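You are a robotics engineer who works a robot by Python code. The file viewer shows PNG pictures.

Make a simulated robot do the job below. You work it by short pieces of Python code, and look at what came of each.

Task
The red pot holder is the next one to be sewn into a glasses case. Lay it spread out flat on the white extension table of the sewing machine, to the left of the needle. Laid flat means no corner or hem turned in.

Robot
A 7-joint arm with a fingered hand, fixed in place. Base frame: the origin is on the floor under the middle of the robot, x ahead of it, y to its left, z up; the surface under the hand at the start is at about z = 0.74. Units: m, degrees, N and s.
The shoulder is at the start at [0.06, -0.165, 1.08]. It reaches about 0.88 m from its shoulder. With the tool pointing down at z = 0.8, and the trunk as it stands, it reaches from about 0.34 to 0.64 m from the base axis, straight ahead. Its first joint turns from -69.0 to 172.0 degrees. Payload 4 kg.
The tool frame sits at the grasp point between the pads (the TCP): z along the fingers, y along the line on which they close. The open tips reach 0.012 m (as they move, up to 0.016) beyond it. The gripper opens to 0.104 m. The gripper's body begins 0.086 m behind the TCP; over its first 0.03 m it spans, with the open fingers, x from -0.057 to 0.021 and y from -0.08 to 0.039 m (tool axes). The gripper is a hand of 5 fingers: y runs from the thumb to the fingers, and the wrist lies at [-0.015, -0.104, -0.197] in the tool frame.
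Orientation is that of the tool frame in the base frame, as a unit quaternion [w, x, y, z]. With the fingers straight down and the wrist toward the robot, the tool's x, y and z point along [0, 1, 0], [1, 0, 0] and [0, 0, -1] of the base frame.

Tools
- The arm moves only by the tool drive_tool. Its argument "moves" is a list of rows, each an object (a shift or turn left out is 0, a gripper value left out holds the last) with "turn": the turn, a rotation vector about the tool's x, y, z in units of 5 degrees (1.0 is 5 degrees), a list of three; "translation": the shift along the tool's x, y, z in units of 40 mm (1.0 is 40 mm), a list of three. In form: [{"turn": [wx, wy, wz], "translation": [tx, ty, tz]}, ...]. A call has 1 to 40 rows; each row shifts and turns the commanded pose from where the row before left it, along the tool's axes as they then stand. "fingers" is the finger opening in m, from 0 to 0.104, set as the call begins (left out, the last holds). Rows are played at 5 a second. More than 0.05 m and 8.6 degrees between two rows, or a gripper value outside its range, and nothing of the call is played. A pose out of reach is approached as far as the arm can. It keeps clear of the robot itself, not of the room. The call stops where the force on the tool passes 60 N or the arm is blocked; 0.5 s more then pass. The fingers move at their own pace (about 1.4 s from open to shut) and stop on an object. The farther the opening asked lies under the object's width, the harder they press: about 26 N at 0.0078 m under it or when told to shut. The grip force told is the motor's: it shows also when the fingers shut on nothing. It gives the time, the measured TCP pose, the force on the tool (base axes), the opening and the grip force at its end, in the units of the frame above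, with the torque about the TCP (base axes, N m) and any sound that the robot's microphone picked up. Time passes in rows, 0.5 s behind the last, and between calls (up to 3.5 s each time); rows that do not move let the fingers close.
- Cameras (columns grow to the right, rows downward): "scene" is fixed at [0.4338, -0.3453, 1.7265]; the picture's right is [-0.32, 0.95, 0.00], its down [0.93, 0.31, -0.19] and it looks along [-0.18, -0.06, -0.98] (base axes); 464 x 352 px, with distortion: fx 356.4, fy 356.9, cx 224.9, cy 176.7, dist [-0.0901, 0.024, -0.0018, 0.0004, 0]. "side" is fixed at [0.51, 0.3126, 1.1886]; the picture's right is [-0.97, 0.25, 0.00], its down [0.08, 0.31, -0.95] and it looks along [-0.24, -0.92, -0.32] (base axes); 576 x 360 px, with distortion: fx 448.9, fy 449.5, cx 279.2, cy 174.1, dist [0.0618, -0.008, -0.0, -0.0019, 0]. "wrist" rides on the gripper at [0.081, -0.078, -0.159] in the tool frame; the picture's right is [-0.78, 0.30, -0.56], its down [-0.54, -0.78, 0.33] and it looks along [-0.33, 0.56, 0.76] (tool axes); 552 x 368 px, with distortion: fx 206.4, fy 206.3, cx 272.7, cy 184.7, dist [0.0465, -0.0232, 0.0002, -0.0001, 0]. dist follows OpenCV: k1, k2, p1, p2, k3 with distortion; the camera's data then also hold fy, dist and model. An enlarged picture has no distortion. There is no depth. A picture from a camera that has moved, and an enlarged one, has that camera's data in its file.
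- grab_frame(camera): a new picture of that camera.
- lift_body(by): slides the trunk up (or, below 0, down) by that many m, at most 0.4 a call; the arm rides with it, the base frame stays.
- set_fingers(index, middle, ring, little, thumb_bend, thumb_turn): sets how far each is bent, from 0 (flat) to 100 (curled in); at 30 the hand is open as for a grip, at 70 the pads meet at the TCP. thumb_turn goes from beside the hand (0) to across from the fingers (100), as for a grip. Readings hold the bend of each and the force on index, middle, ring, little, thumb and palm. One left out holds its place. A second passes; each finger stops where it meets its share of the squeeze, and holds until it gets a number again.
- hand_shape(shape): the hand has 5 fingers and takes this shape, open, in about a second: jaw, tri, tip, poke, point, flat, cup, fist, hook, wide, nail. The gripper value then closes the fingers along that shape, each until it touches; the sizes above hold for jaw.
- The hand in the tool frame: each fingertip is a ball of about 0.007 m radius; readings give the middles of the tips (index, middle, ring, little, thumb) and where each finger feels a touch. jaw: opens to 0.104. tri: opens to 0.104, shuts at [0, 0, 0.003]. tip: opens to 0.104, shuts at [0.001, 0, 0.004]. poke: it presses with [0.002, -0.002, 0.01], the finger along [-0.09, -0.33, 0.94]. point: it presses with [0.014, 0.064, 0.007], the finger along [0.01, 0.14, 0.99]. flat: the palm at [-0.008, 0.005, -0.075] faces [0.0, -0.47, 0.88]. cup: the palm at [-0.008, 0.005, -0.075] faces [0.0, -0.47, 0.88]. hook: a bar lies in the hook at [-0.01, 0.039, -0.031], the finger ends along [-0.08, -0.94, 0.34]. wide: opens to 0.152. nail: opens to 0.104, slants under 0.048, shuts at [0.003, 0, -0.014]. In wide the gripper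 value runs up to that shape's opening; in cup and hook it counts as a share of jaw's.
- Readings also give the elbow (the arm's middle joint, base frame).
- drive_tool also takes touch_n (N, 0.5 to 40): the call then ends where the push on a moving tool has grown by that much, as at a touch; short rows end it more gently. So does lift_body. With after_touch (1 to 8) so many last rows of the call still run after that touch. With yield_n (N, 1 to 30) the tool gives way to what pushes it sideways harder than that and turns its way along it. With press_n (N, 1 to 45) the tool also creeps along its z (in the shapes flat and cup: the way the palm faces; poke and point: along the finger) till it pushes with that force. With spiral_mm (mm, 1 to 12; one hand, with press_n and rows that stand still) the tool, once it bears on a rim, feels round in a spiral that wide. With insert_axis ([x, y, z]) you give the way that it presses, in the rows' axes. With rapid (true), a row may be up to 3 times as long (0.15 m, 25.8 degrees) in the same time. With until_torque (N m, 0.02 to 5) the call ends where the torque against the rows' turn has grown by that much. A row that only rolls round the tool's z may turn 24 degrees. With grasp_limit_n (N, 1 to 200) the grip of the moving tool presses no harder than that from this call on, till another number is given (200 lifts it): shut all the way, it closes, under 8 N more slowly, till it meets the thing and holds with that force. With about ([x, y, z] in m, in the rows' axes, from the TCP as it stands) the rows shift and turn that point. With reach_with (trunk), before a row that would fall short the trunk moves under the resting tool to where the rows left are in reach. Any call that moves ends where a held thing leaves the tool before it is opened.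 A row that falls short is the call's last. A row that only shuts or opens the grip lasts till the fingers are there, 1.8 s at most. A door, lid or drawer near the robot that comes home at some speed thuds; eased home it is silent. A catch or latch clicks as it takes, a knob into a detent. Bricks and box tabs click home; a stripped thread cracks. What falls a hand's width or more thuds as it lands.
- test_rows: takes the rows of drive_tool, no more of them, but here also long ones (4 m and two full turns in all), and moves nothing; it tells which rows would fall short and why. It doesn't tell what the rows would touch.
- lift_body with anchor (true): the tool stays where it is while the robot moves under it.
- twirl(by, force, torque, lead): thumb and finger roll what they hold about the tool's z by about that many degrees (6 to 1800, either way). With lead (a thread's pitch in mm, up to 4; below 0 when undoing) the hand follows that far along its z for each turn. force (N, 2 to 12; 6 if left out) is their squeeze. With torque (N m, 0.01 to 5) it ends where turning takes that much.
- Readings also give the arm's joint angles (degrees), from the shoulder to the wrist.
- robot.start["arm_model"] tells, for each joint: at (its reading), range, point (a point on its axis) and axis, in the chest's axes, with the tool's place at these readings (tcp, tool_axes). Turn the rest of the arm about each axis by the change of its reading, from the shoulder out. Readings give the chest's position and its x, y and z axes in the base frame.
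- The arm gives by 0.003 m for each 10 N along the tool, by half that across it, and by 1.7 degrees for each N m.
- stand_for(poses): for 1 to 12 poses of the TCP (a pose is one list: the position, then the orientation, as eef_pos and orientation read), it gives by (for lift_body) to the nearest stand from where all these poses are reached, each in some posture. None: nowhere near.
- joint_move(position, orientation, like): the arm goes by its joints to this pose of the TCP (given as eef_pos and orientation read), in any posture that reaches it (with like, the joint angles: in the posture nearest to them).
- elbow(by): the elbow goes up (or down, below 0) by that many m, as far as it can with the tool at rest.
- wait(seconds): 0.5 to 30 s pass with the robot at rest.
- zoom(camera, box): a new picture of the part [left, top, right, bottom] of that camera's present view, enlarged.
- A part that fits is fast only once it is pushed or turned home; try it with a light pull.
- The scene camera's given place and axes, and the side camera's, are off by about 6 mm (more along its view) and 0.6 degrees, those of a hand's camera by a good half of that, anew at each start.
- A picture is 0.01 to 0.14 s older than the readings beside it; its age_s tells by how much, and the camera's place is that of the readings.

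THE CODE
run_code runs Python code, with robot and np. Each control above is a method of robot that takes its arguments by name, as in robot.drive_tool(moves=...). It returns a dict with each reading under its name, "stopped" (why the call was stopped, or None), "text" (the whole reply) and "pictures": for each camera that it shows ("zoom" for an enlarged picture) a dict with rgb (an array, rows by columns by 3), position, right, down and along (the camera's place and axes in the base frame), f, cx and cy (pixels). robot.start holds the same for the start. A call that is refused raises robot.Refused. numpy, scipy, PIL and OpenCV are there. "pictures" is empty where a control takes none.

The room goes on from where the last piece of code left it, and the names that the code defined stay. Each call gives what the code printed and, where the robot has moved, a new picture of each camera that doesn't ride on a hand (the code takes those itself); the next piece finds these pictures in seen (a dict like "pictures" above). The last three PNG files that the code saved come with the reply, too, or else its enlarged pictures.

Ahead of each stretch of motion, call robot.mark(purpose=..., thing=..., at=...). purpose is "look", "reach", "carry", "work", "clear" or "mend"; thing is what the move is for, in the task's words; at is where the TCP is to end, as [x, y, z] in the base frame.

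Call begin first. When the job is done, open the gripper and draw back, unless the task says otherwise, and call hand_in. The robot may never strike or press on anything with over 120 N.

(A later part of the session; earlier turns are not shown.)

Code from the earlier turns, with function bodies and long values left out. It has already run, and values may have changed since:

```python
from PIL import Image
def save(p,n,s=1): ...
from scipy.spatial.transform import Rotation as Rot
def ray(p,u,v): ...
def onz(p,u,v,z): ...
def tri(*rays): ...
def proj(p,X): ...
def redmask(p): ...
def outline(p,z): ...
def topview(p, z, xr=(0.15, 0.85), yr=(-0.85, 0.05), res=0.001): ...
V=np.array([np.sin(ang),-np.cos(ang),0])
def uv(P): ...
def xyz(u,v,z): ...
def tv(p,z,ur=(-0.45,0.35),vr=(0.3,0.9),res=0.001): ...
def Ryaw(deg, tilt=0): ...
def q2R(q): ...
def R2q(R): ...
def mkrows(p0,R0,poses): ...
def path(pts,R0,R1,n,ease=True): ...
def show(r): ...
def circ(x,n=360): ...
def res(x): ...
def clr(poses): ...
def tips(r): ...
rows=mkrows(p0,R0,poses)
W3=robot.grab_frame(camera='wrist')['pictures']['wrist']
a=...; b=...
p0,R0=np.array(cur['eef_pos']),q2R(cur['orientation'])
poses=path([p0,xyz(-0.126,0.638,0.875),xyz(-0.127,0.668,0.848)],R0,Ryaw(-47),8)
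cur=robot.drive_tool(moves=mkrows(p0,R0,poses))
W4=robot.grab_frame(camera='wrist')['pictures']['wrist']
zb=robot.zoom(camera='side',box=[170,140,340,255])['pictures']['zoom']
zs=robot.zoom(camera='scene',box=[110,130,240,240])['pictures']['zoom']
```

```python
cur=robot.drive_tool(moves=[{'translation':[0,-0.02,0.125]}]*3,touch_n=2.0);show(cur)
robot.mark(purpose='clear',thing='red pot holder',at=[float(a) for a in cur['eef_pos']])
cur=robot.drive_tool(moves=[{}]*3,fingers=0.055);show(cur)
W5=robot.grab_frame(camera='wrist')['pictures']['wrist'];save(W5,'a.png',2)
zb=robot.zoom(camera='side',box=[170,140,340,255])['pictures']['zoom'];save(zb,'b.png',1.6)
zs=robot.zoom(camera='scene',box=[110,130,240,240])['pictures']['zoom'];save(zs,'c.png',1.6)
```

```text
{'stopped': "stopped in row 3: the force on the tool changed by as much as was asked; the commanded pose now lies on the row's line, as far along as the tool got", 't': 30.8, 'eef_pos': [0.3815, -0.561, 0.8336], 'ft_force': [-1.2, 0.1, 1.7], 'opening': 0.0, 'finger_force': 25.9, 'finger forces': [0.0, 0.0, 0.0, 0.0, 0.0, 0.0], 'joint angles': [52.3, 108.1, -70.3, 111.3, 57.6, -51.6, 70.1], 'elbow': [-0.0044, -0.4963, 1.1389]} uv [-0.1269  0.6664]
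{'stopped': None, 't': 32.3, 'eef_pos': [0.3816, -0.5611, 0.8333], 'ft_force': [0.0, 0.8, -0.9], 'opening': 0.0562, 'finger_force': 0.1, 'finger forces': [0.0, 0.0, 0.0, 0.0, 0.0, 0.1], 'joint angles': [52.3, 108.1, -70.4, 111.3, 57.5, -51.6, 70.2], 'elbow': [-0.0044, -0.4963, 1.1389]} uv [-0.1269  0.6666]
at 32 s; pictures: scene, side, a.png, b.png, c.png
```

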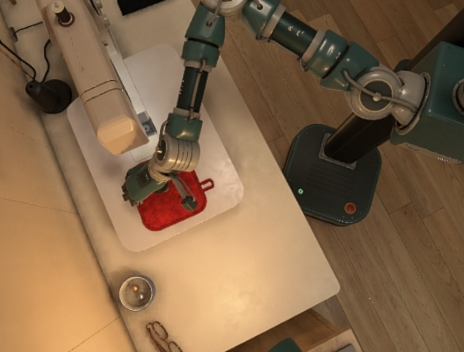

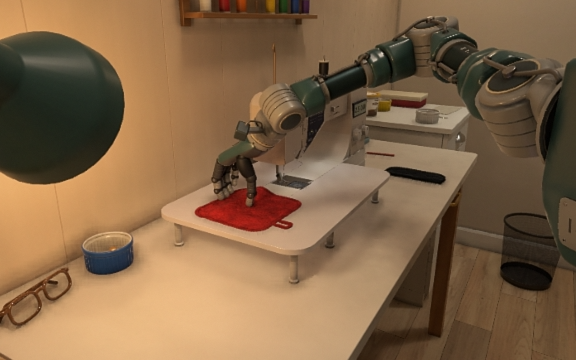

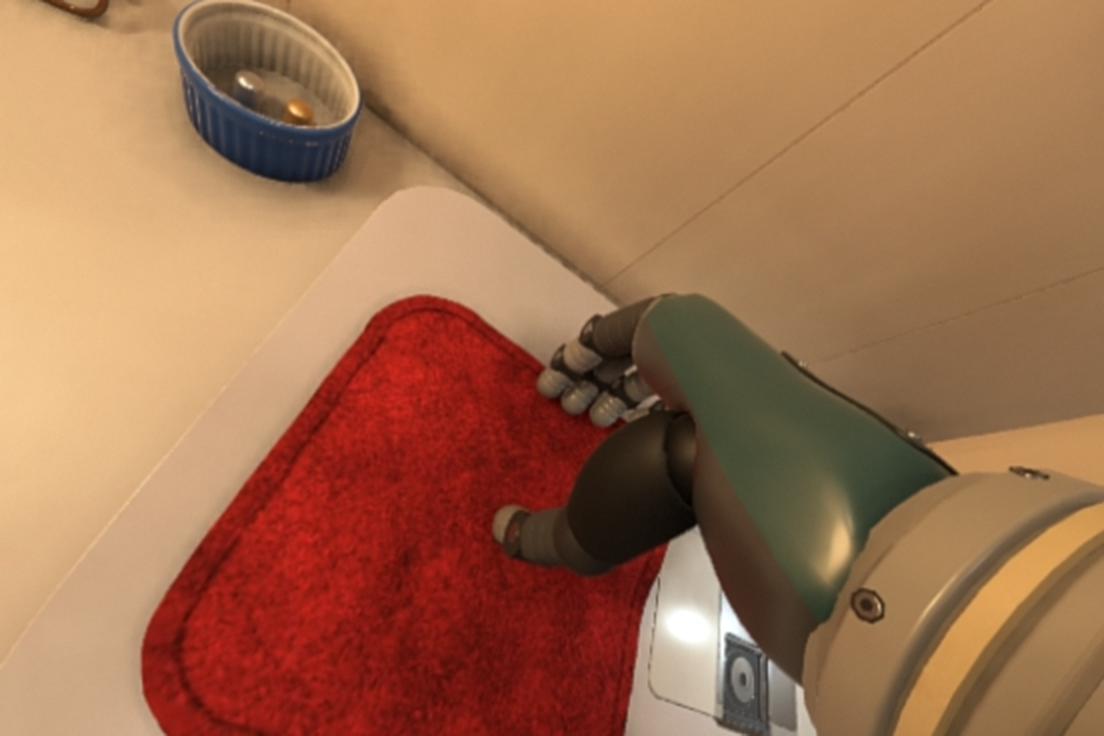

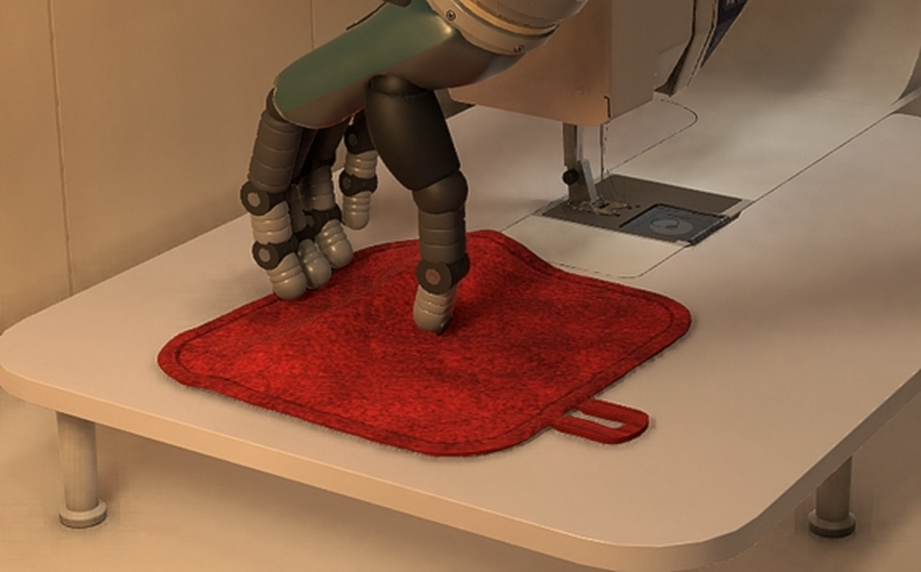

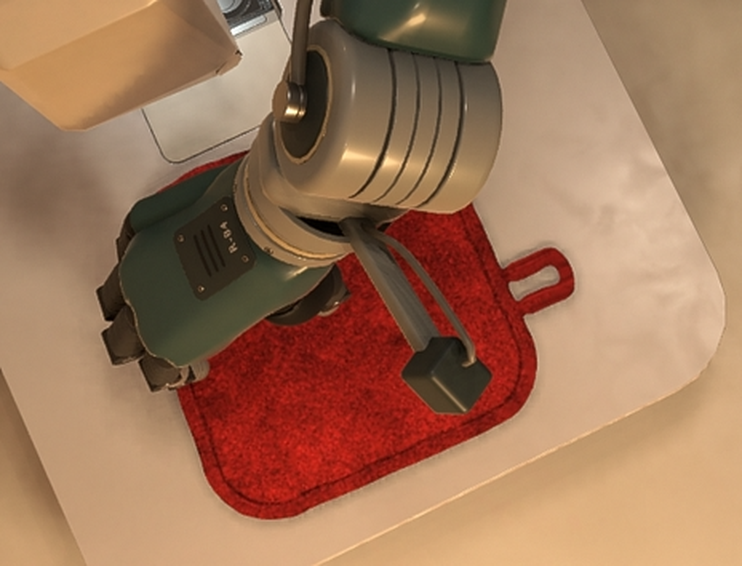

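```python
zb=robot.zoom(camera='side',box=[205,165,305,230])['pictures']['zoom'];save(zb,'b.png',1.8)
za=robot.zoom(camera='wrist',box=[220,150,380,368])['pictures']['zoom'];save(za,'a.png',1.8)
W5=robot.grab_frame(camera='wrist')['pictures']['wrist']
a=tv(W5,0.824,ur=(-0.3,0.02),vr=(0.43,0.80),res=0.0006);b=tv(zb,0.824,ur=(-0.3,0.02),vr=(0.43,0.80),res=0.0006)
T=tips(cur);print(uv(T),T[:,2])
Image.fromarray(np.hstack([a,b])).save('c.png')
```

```text
[[-0.1216  0.7019]
 [-0.1393  0.7015]
 [-0.1545  0.7004]
 [-0.1714  0.7021]
 [-0.1255  0.6302]] [0.8295 0.8294 0.8328 0.8456 0.8297]
at 32 s; pictures: b.png, a.png, c.png
```

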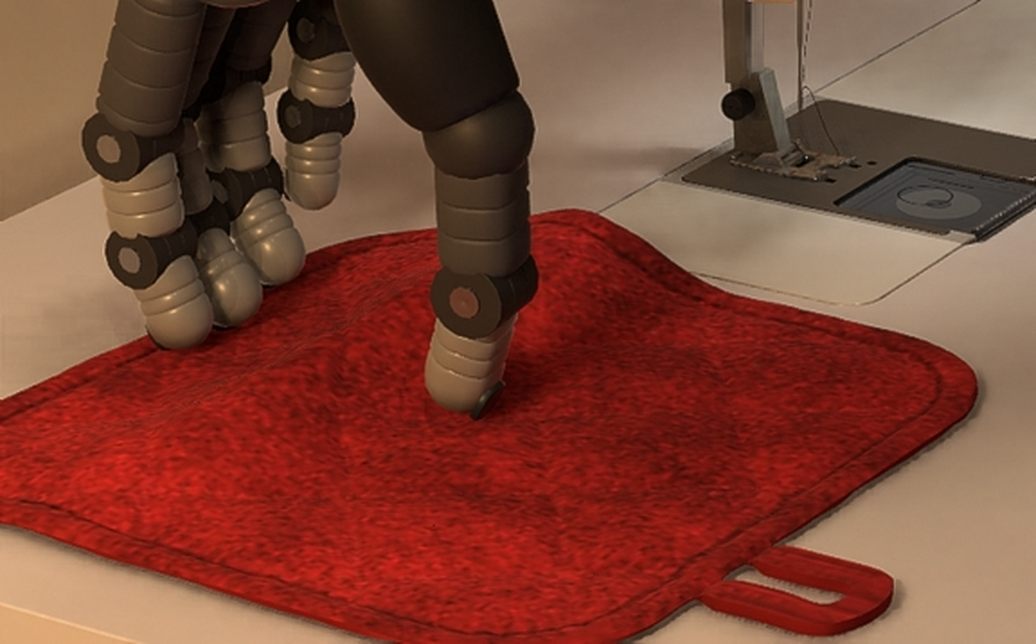

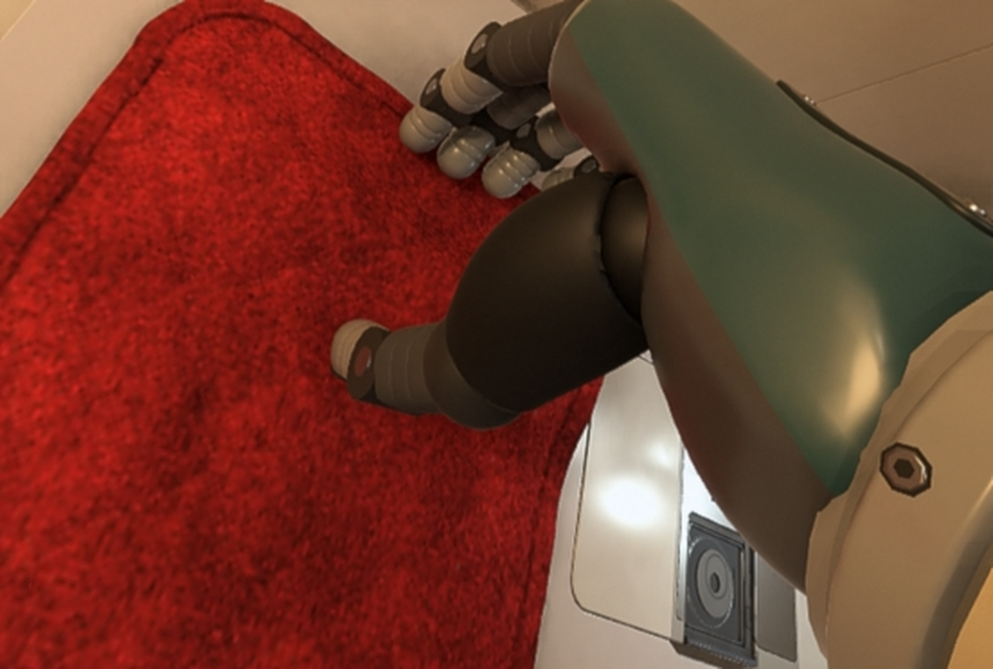

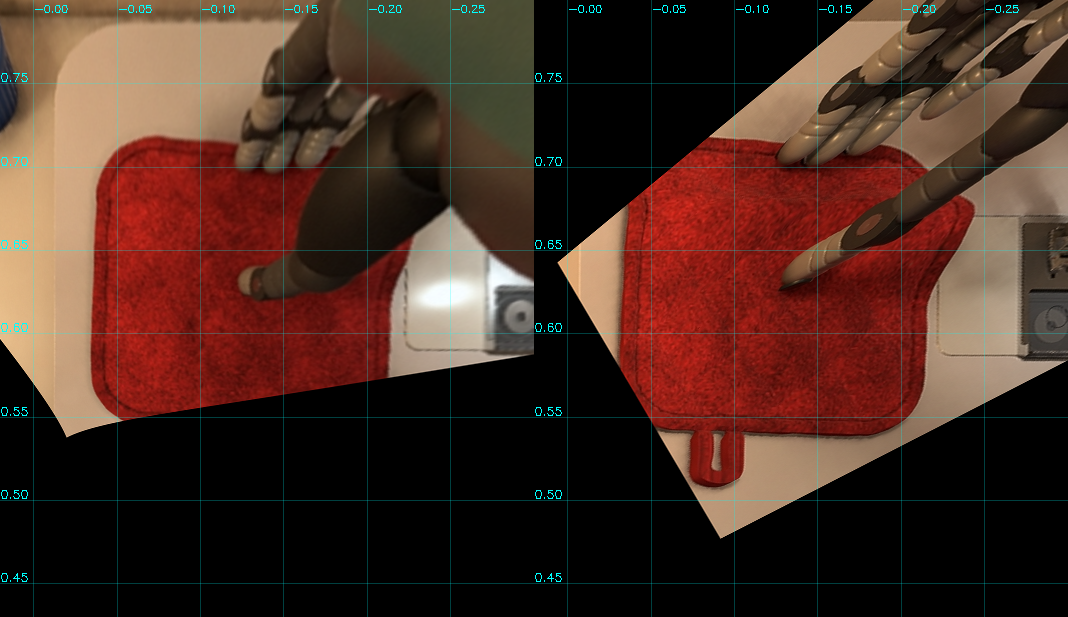

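```python
robot.mark(purpose='work',thing='red pot holder',at=[float(a) for a in cur['eef_pos']])
cur=robot.drive_tool(moves=[{}]*4,fingers=0.068,press_n=3);show(cur)
zb=robot.zoom(camera='side',box=[185,160,315,245])['pictures']['zoom'];save(zb,'b.png',1.8)
W5=robot.grab_frame(camera='wrist')['pictures']['wrist']
a=tv(W5,0.824,ur=(-0.3,0.02),vr=(0.43,0.80),res=0.0006);b=tv(zb,0.824,ur=(-0.3,0.02),vr=(0.43,0.80),res=0.0006)
T=tips(cur);print(uv(T),T[:,2])
Image.fromarray(np.hstack([a,b])).save('c.png')
```

```text
{'stopped': None, 't': 33.7, 'eef_pos': [0.3811, -0.5608, 0.8339], 'ft_force': [0.2, 0.8, 2.3], 'opening': 0.0669, 'finger_force': 0.0, 'finger forces': [0.1, 0.0, 0.0, 0.1, 0.0, 0.0], 'joint angles': [52.2, 108.0, -70.6, 111.1, 57.2, -51.4, 70.5], 'elbow': [-0.0074, -0.493, 1.1355]} uv [-0.1271  0.666 ]
[[-0.1226  0.7071]
 [-0.1403  0.7066]
 [-0.1554  0.7059]
 [-0.1728  0.7074]
 [-0.1255  0.6232]] [0.8297 0.83   0.8332 0.8469 0.8318]
at 34 s; pictures: scene, side, b.png, c.png
```

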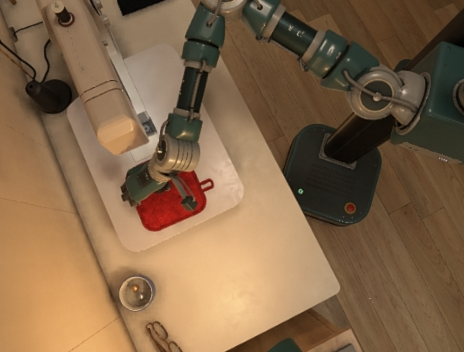

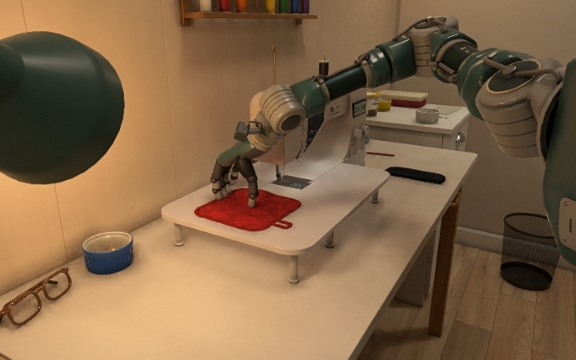

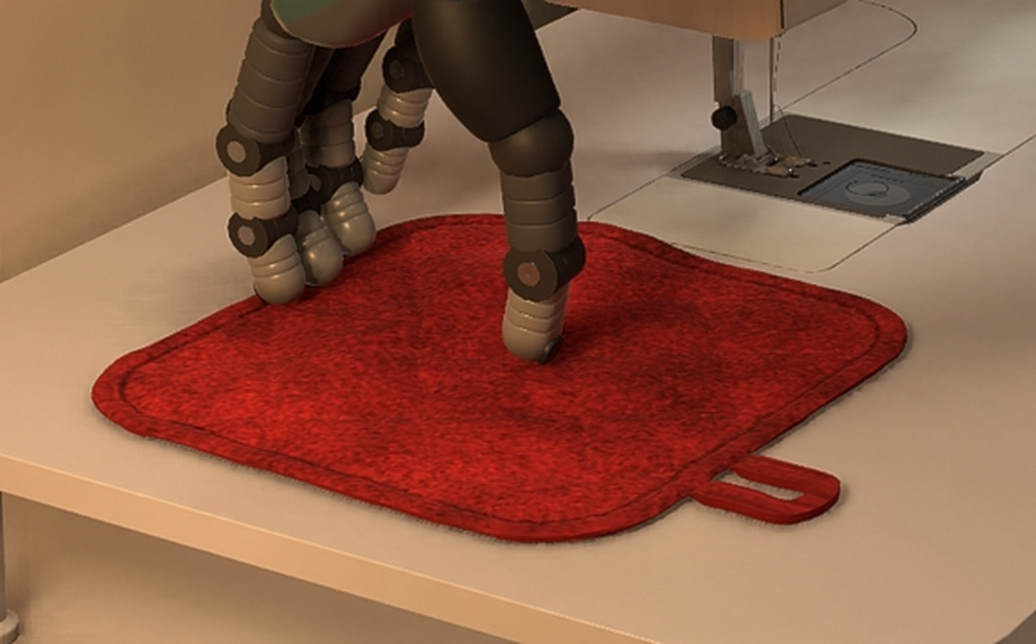

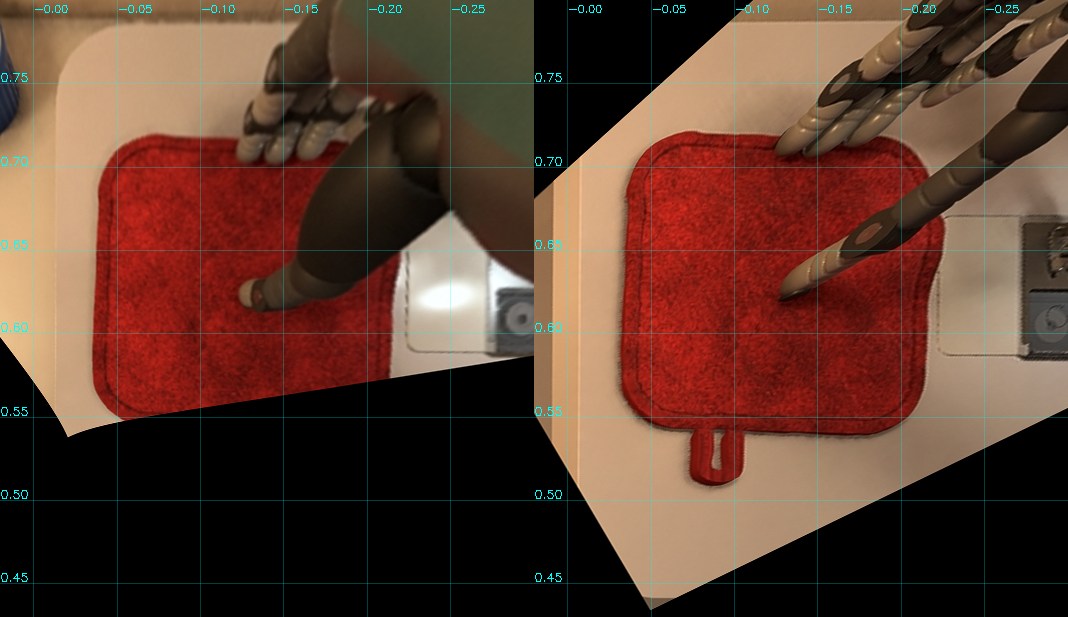

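```python
cur=robot.drive_tool(moves=[{}]*3,fingers=0.076,press_n=3);show(cur)
zb=robot.zoom(camera='side',box=[185,160,315,245])['pictures']['zoom'];save(zb,'b.png',1.8)
W5=robot.grab_frame(camera='wrist')['pictures']['wrist']
a=tv(W5,0.824,ur=(-0.3,0.02),vr=(0.43,0.80),res=0.0006);b=tv(zb,0.824,ur=(-0.3,0.02),vr=(0.43,0.80),res=0.0006)
T=tips(cur);print(uv(T),T[:,2])
Image.fromarray(np.hstack([a,b])).save('c.png')
```

```text
{'stopped': None, 't': 35.0, 'eef_pos': [0.3811, -0.5615, 0.834], 'ft_force': [0.0, 0.6, 2.9], 'opening': 0.0565, 'finger_force': 3.0, 'finger forces': [0.1, 0.0, 0.0, 0.0, 0.0, 0.0], 'joint angles': [52.2, 108.0, -70.4, 111.0, 57.5, -51.4, 70.2], 'elbow': [-0.0074, -0.493, 1.1355]} uv [-0.1276  0.6665]
[[-0.1227  0.7037]
 [-0.14    0.7044]
 [-0.1563  0.7017]
 [-0.1715  0.7031]
 [-0.1252  0.636 ]] [0.8288 0.8303 0.8337 0.846  0.8296]
at 36 s; pictures: scene, side, b.png, c.png
```

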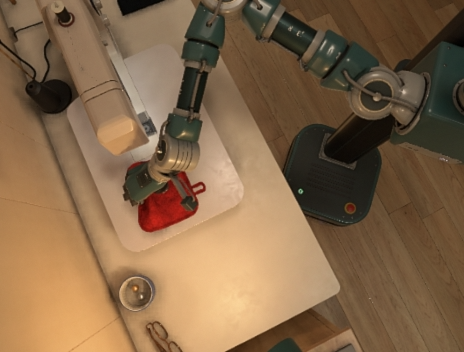

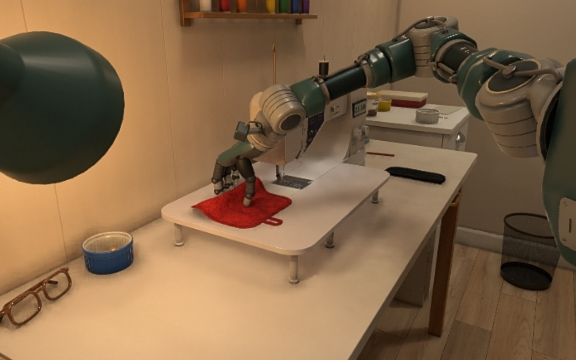

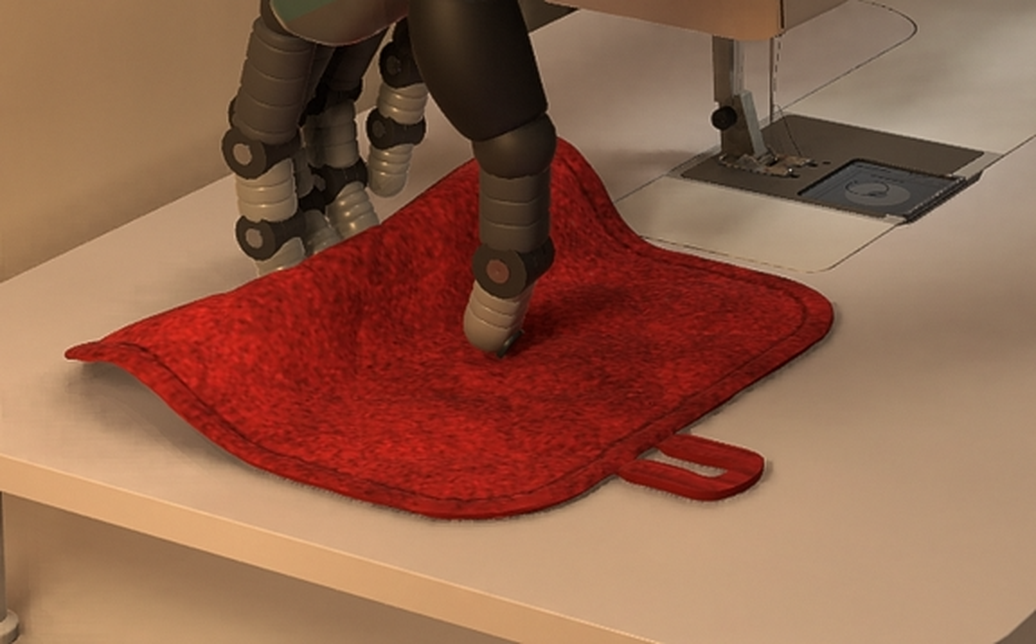

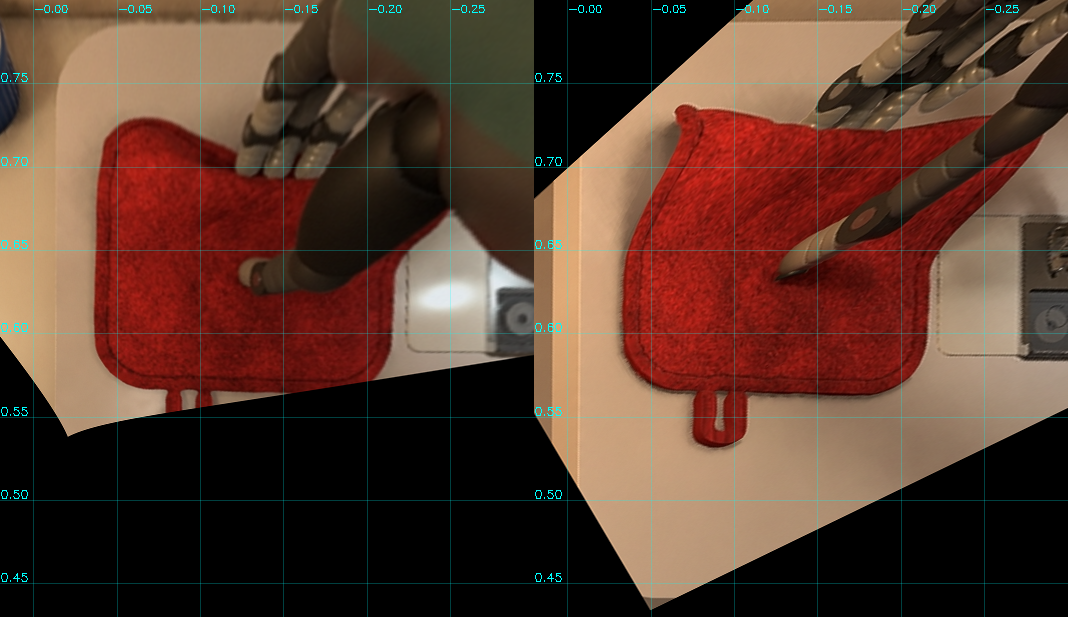

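```python
print(cur['text'])
r=robot.grab_frame(camera='wrist');print(r['text'])
W5=r['pictures']['wrist'];save(W5,'a.png',2)
zb=robot.zoom(camera='side',box=[185,160,315,245])['pictures']['zoom'];save(zb,'b.png',1.8)
zs=robot.zoom(camera='scene',box=[110,140,220,240])['pictures']['zoom'];save(zs,'c.png',1.8)
```

```text
t: 35.0
eef_pos: [0.3811, -0.5615, 0.834]
orientation: [-0.001, 0.931, 0.366, 0.003]
ft_force: [0.0, 0.6, 2.9]
mean force: [-0.1, 0.14, 3.61]
torque: [0.02, 0.0, -0.05]
opening: 0.0565
finger_force: 3.0
shape: jaw
bend: [47.0, 47.0, 48.0, 48.0, 47.0, 100.0]
finger forces: [0.1, 0.0, 0.0, 0.0, 0.0, 0.0]
fingertips: [[0.0062, 0.037, 0.0053], [-0.0111, 0.0383, 0.0036], [-0.0274, 0.0362, 0.0001], [-0.0425, 0.0382, -0.0123], [0.0012, -0.0306, 0.0044]]
joint angles: [52.2, 108.0, -70.4, 111.0, 57.5, -51.4, 70.2]
elbow: [-0.0074, -0.493, 1.1355]
joints allow a turn about the tool's z of: [130.0, -30.0]
trunk travel left (down, up): [-0.575, 0.335]
chest position: [0.0007, -0.0038, 1.08]
chest axes: [[1.0, 0.0, -0.0004], [0.0, 1.0, 0.0039], [0.0004, -0.0039, 1.0]]
taken
at 36 s; pictures: a.png, b.png, c.png
```

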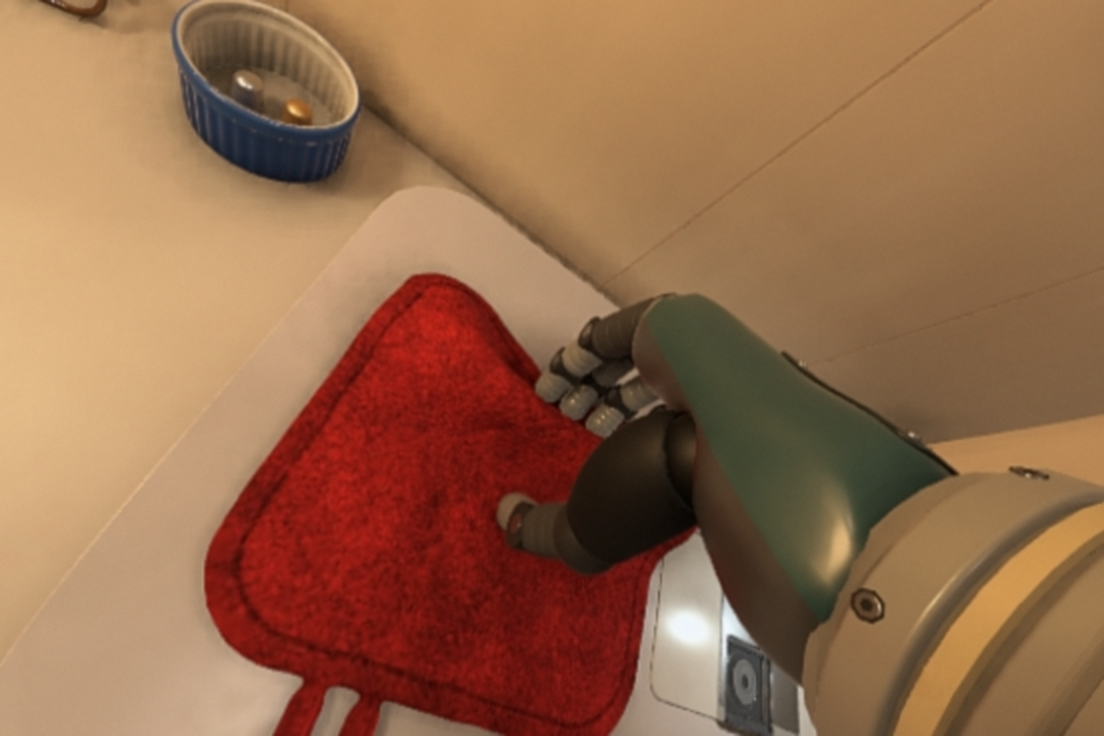

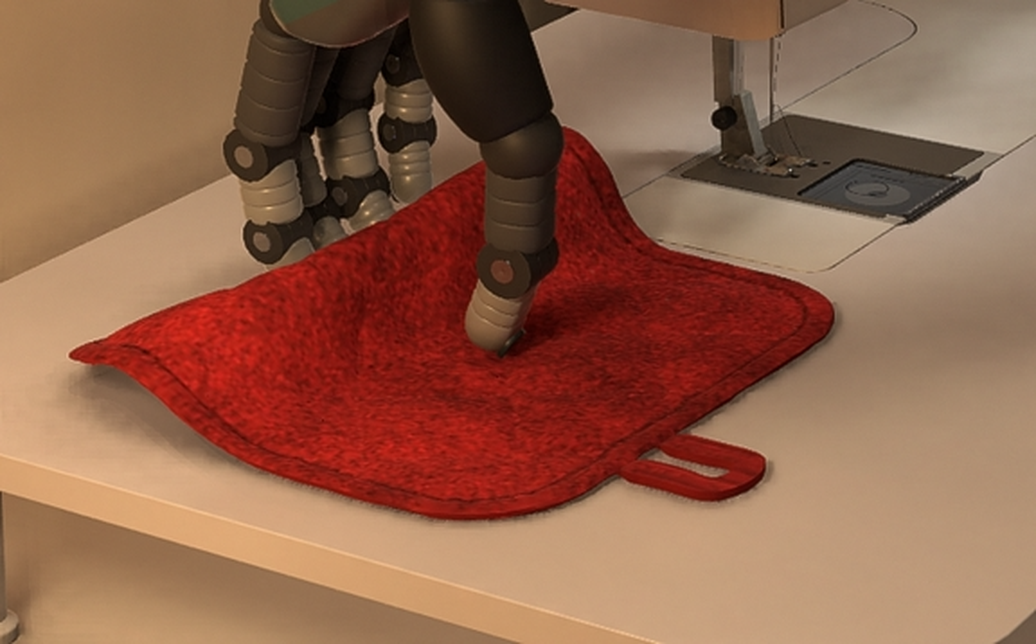

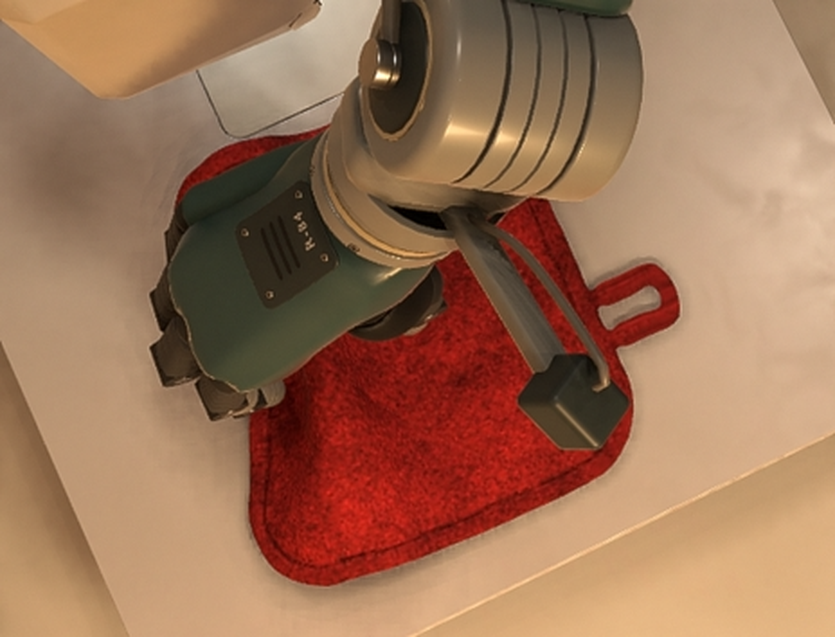

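```python
robot.mark(purpose='mend',thing='red pot holder',at=[float(a) for a in cur['eef_pos']])
cur=robot.drive_tool(moves=[{}]*4,fingers=0.104,press_n=3);show(cur)
zb=robot.zoom(camera='side',box=[185,160,315,245])['pictures']['zoom'];save(zb,'b.png',1.8)
W5=robot.grab_frame(camera='wrist')['pictures']['wrist']
a=tv(W5,0.824,ur=(-0.3,0.02),vr=(0.43,0.80),res=0.0006);b=tv(zb,0.824,ur=(-0.3,0.02),vr=(0.43,0.80),res=0.0006)
T=tips(cur);print(uv(T),T[:,2])
Image.fromarray(np.hstack([a,b])).save('c.png')
```

```text
{'stopped': None, 't': 37.4, 'eef_pos': [0.3799, -0.5602, 0.8323], 'ft_force': [0.7, 0.3, 2.7], 'opening': 0.0984, 'finger_force': 0.0, 'finger forces': [0.1, 0.0, 0.0, 0.1, 0.0, 0.0], 'joint angles': [52.1, 108.1, -70.8, 111.3, 56.6, -51.2, 70.9], 'elbow': [-0.005, -0.4944, 1.1385]} uv [-0.1275  0.6648]
[[-0.124   0.7234]
 [-0.1413  0.7236]
 [-0.1565  0.7228]
 [-0.1745  0.7203]
 [-0.1246  0.6041]] [0.8294 0.8289 0.8322 0.852  0.8302]
at 38 s; pictures: scene, side, b.png, c.png
```

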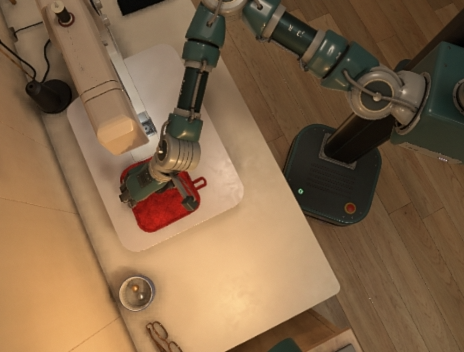

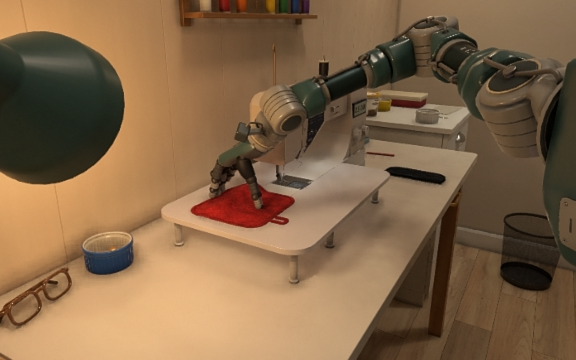

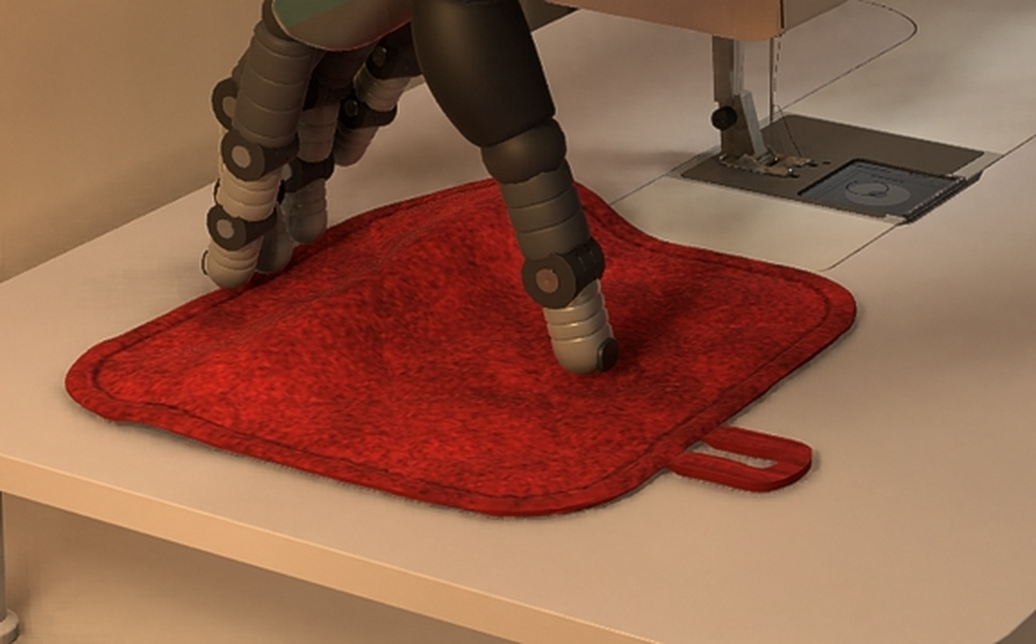

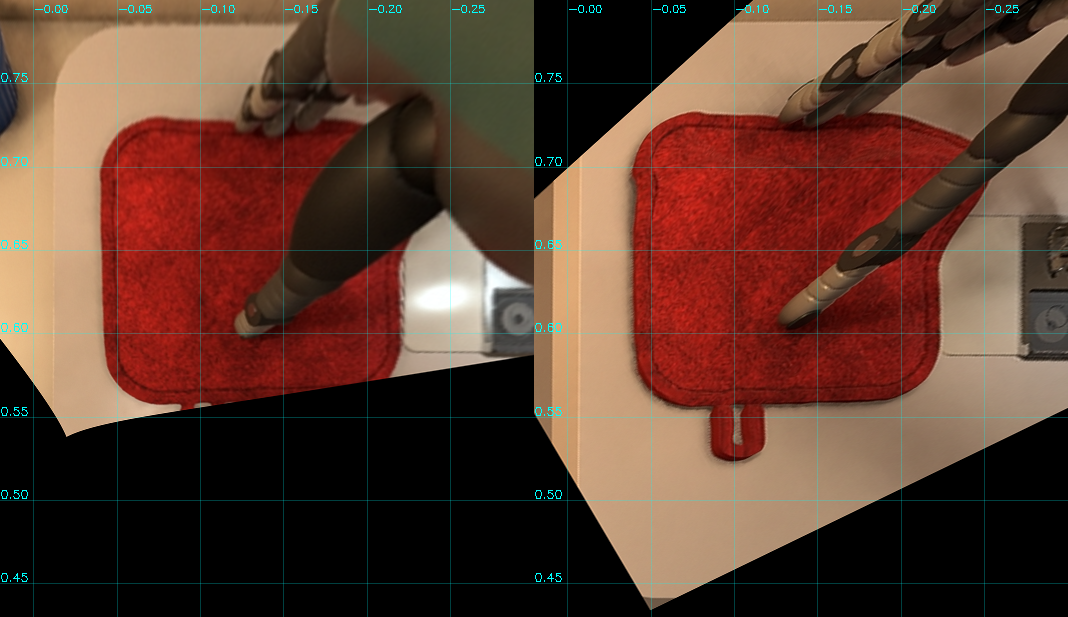

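```python
p0,R0=np.array(cur['eef_pos']),q2R(cur['orientation'])
th=np.array(cur['fingertips'][4]);Tth=p0+R0.apply(th)
poses=[]
for tilt,d in ((2.5,0.0),(5,0.002),(6,0.007),(6,0.012),(6,0.016)):
    Q=R0*Rot.from_rotvec([-np.radians(tilt),0,0])
    poses.append((Tth-d*V-Q.apply(th),Q))
print([ (P+Q.apply(cur['fingertips'][0]))[2].round(4) for P,Q in poses])
robot.mark(purpose='mend',thing='red pot holder',at=[float(a) for a in poses[-1][0]])
cur=robot.drive_tool(moves=mkrows(p0,R0,poses),press_n=3);show(cur)
zb=robot.zoom(camera='side',box=[185,160,315,245])['pictures']['zoom'];save(zb,'b.png',1.8)
W5=robot.grab_frame(camera='wrist')['pictures']['wrist']
a=tv(W5,0.824,ur=(-0.3,0.02),vr=(0.43,0.80),res=0.0006);b=tv(zb,0.824,ur=(-0.3,0.02),vr=(0.43,0.80),res=0.0006)
T=tips(cur);print(uv(T),T[:,2])
Image.fromarray(np.hstack([a,b])).save('c.png')
```

```text
[np.float64(0.8346), np.float64(0.8398), np.float64(0.8418), np.float64(0.8418), np.float64(0.8418)]
{'stopped': None, 't': 39.4, 'eef_pos': [0.3684, -0.5492, 0.8371], 'ft_force': [1.1, 0.5, 5.2], 'opening': 0.097, 'finger_force': 0.0, 'finger forces': [0.0, 0.0, 0.0, 0.0, 0.0, 0.0], 'joint angles': [52.7, 111.2, -73.9, 118.2, 46.0, -50.4, 80.9], 'elbow': [-0.0221, -0.4893, 1.1495]} uv [-0.1278  0.6488]
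[[-0.1245  0.7076]
 [-0.1419  0.7077]
 [-0.157   0.7066]
 [-0.1749  0.7023]
 [-0.1253  0.5896]] [0.8394 0.8391 0.8423 0.8619 0.8314]
at 40 s; pictures: scene, side, b.png, c.png
```

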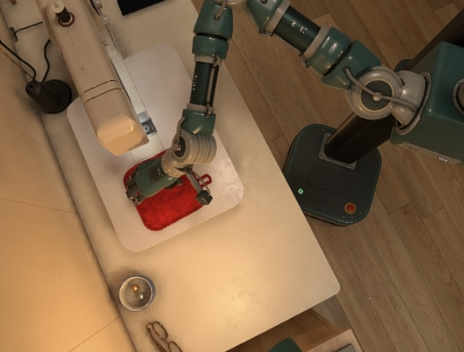

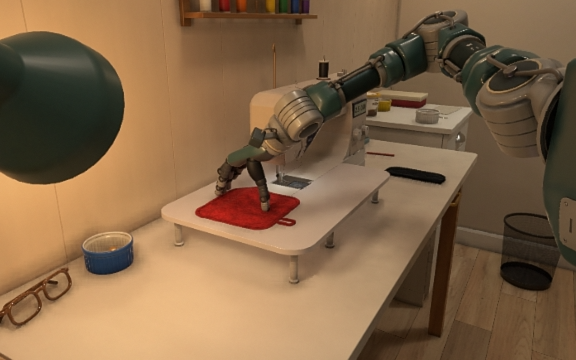

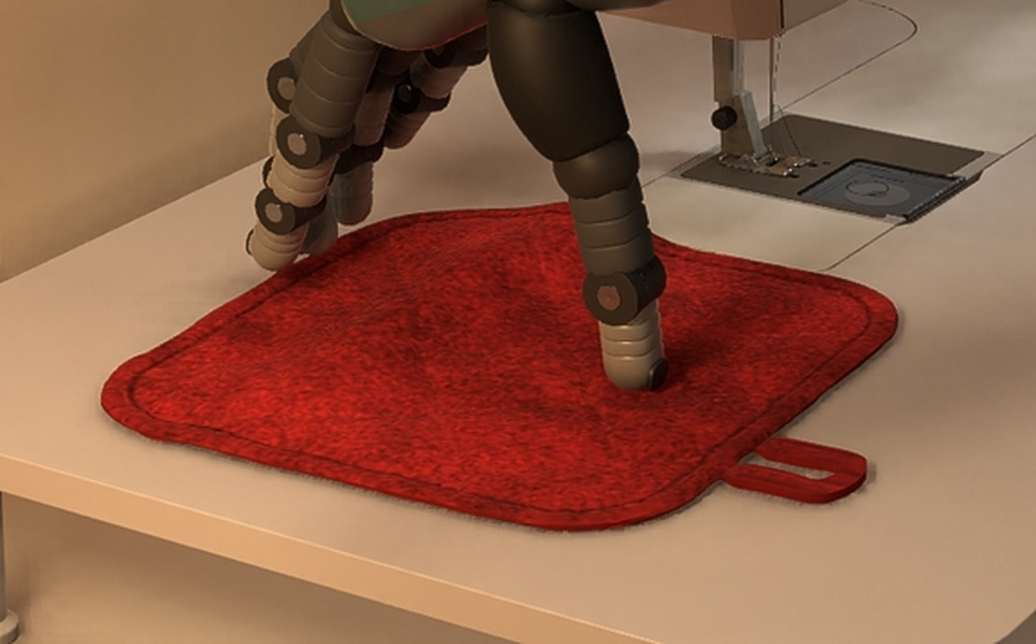

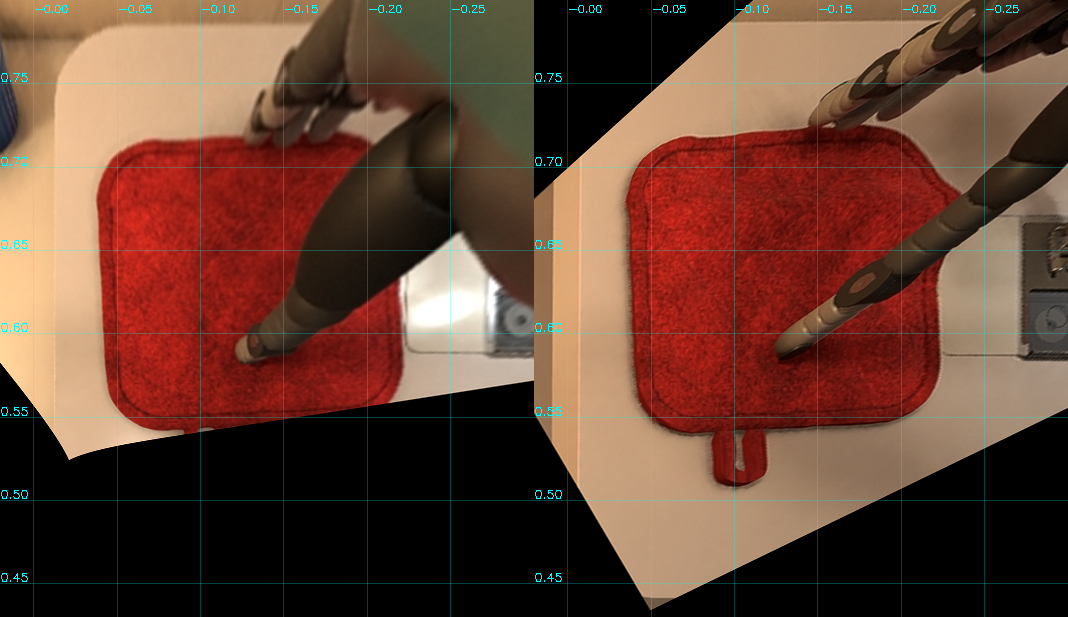

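```python
zb=robot.zoom(camera='side',box=[215,170,305,226])['pictures']['zoom'];save(zb,'b.png',1.8)
zs=robot.zoom(camera='scene',box=[110,140,220,240])['pictures']['zoom'];save(zs,'c.png',1.8)
za=robot.zoom(camera='wrist',box=[280,200,400,340])['pictures']['zoom'];save(za,'a.png',1.8)
```

```text
at 43 s; pictures: b.png, c.png, a.png
```

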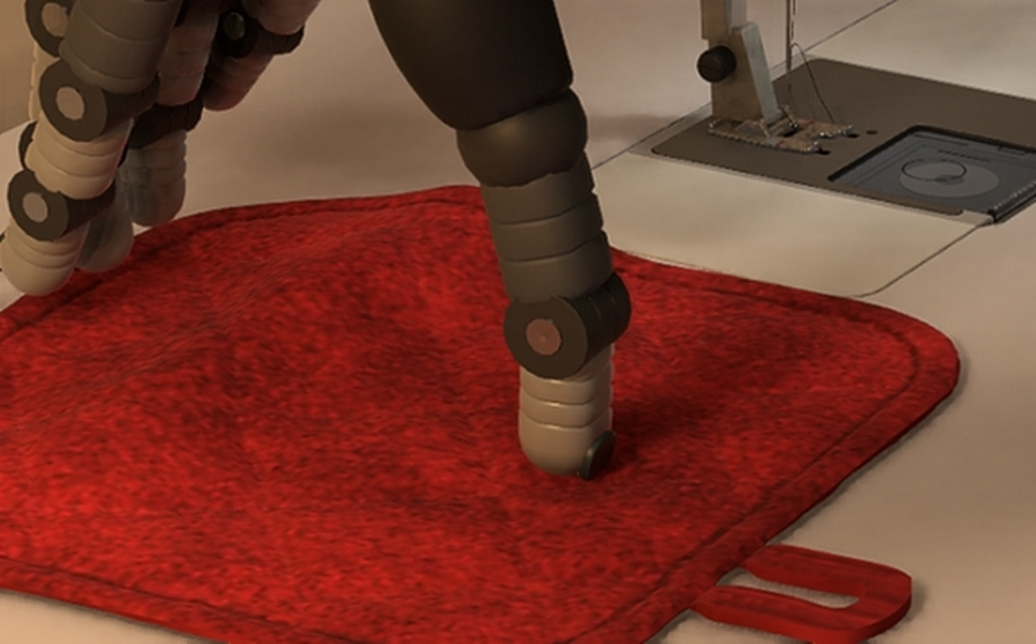

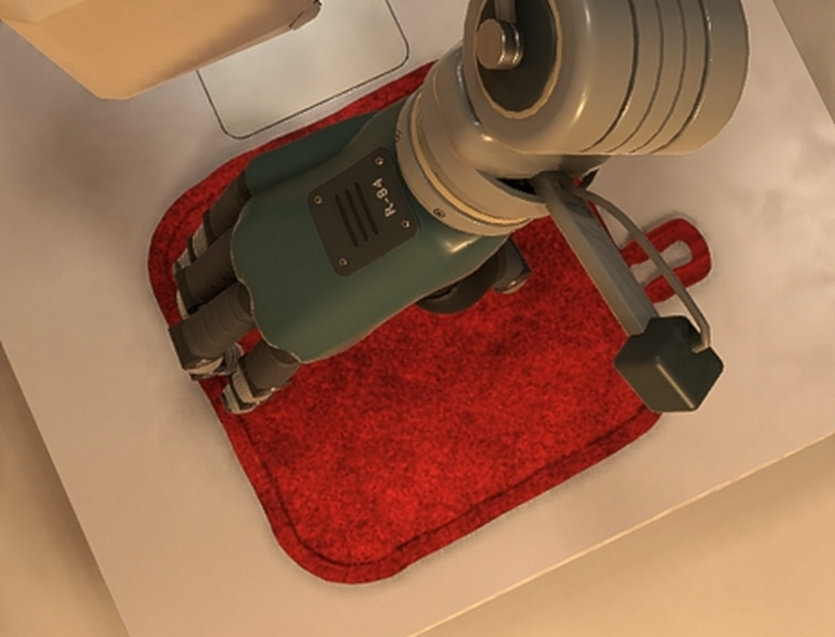

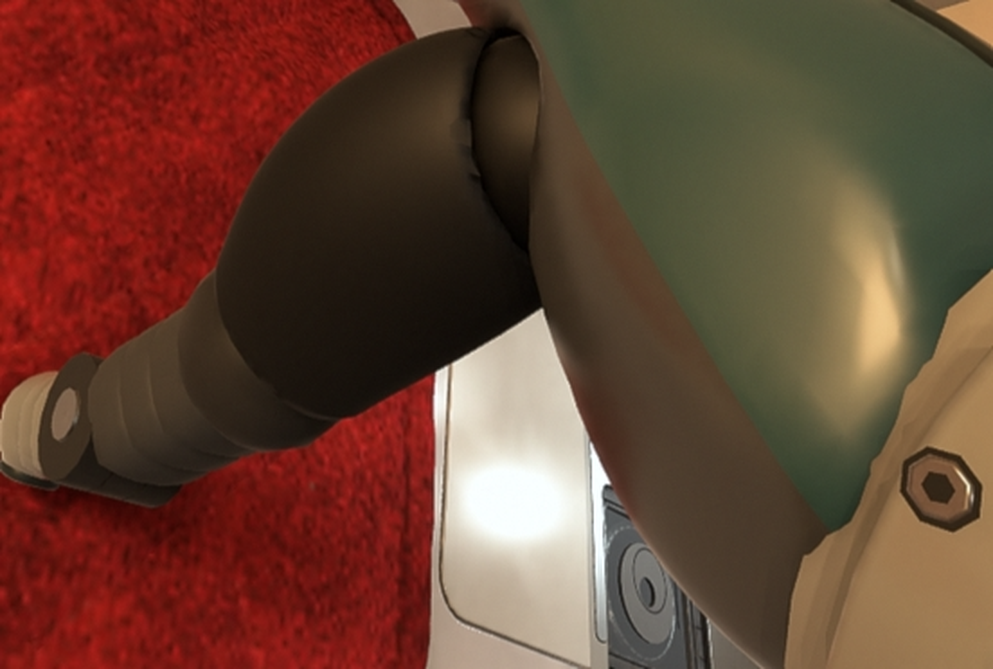

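```python
p0,R0=np.array(cur['eef_pos']),q2R(cur['orientation'])
mid=np.array([-0.0106,0.0598,0.0035])
Q=Ryaw(-60,-4)
P1=xyz(-0.176,0.667,0.846)-Q.apply(mid)
poses=path([p0,p0+np.array([0,0,0.012]),0.35*p0+0.65*P1+np.array([0,0,0.012]),P1],R0,Q,7)
for P,R in poses:
    T=P+R.apply(np.array(cur['fingertips']));corner=P+R.apply([[-0.058,0.039,-0.09],[-0.052,0.072,-0.045]])
    print(T[:,2].round(3),uv(corner)[:,0])
robot.mark(purpose='mend',thing='red pot holder',at=[float(a) for a in P1-np.array([0,0,0.016])])
cur=robot.drive_tool(moves=mkrows(p0,R0,poses));show(cur)
dn=[(P1-np.array([0,0,0.007*i]),Q) for i in (1,2,3)]
cur=robot.drive_tool(moves=mkrows(P1,Q,dn),touch_n=4);show(cur)
zb=robot.zoom(camera='side',box=[185,150,315,245])['pictures']['zoom'];save(zb,'b.png',1.8)
W5=robot.grab_frame(camera='wrist')['pictures']['wrist']
a=tv(W5,0.824,ur=(-0.3,0.02),vr=(0.43,0.80),res=0.0006);b=tv(zb,0.824,ur=(-0.3,0.02),vr=(0.43,0.80),res=0.0006)
T=tips(cur);print(uv(T),T[:,2])
Image.fromarray(np.hstack([a,b])).save('c.png')
```

```text
[0.845 0.844 0.847 0.867 0.838] [-0.1878 -0.1839]
[0.85  0.85  0.853 0.873 0.847] [-0.1891 -0.1862]
[0.854 0.853 0.856 0.876 0.854] [-0.1941 -0.1924]
[0.856 0.855 0.858 0.878 0.859] [-0.2024 -0.2019]
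[0.854 0.854 0.857 0.877 0.862] [-0.2095 -0.2101]
[0.85  0.85  0.853 0.873 0.86 ] [-0.2148 -0.2162]
[0.846 0.846 0.849 0.869 0.858] [-0.2181 -0.22  ]
{'stopped': None, 't': 44.7, 'eef_pos': [0.3268, -0.54, 0.8515], 'ft_force': [-0.5, -0.4, -0.4], 'opening': 0.1039, 'finger_force': 0.0, 'finger forces': [0.0, 0.1, 0.0, 0.0, 0.0, 0.0], 'joint angles': [52.6, 115.0, -69.6, 120.6, 60.1, -61.2, 82.6], 'elbow': [-0.037, -0.4804, 1.1597]} uv [-0.1508  0.6129]
{'stopped': "stopped in row 3: the force on the tool changed by as much as was asked; the commanded pose now lies on the row's line, as far along as the tool got", 't': 46.3, 'eef_pos': [0.3283, -0.5406, 0.8362], 'ft_force': [-1.4, 1.8, 2.4], 'opening': 0.1042, 'finger_force': 0.0, 'finger forces': [0.0, 0.0, 0.0, 0.0, 0.1, 0.0], 'joint angles': [51.8, 113.8, -71.4, 120.1, 57.4, -59.7, 84.6], 'elbow': [-0.0274, -0.4874, 1.1586]} uv [-0.1501  0.6144]
[[-0.1596  0.6721]
 [-0.1765  0.6685]
 [-0.1912  0.6645]
 [-0.2085  0.6593]
 [-0.135   0.5563]] [0.8297 0.8292 0.8325 0.8524 0.8374]
at 46 s; pictures: scene, side, b.png, c.png
```

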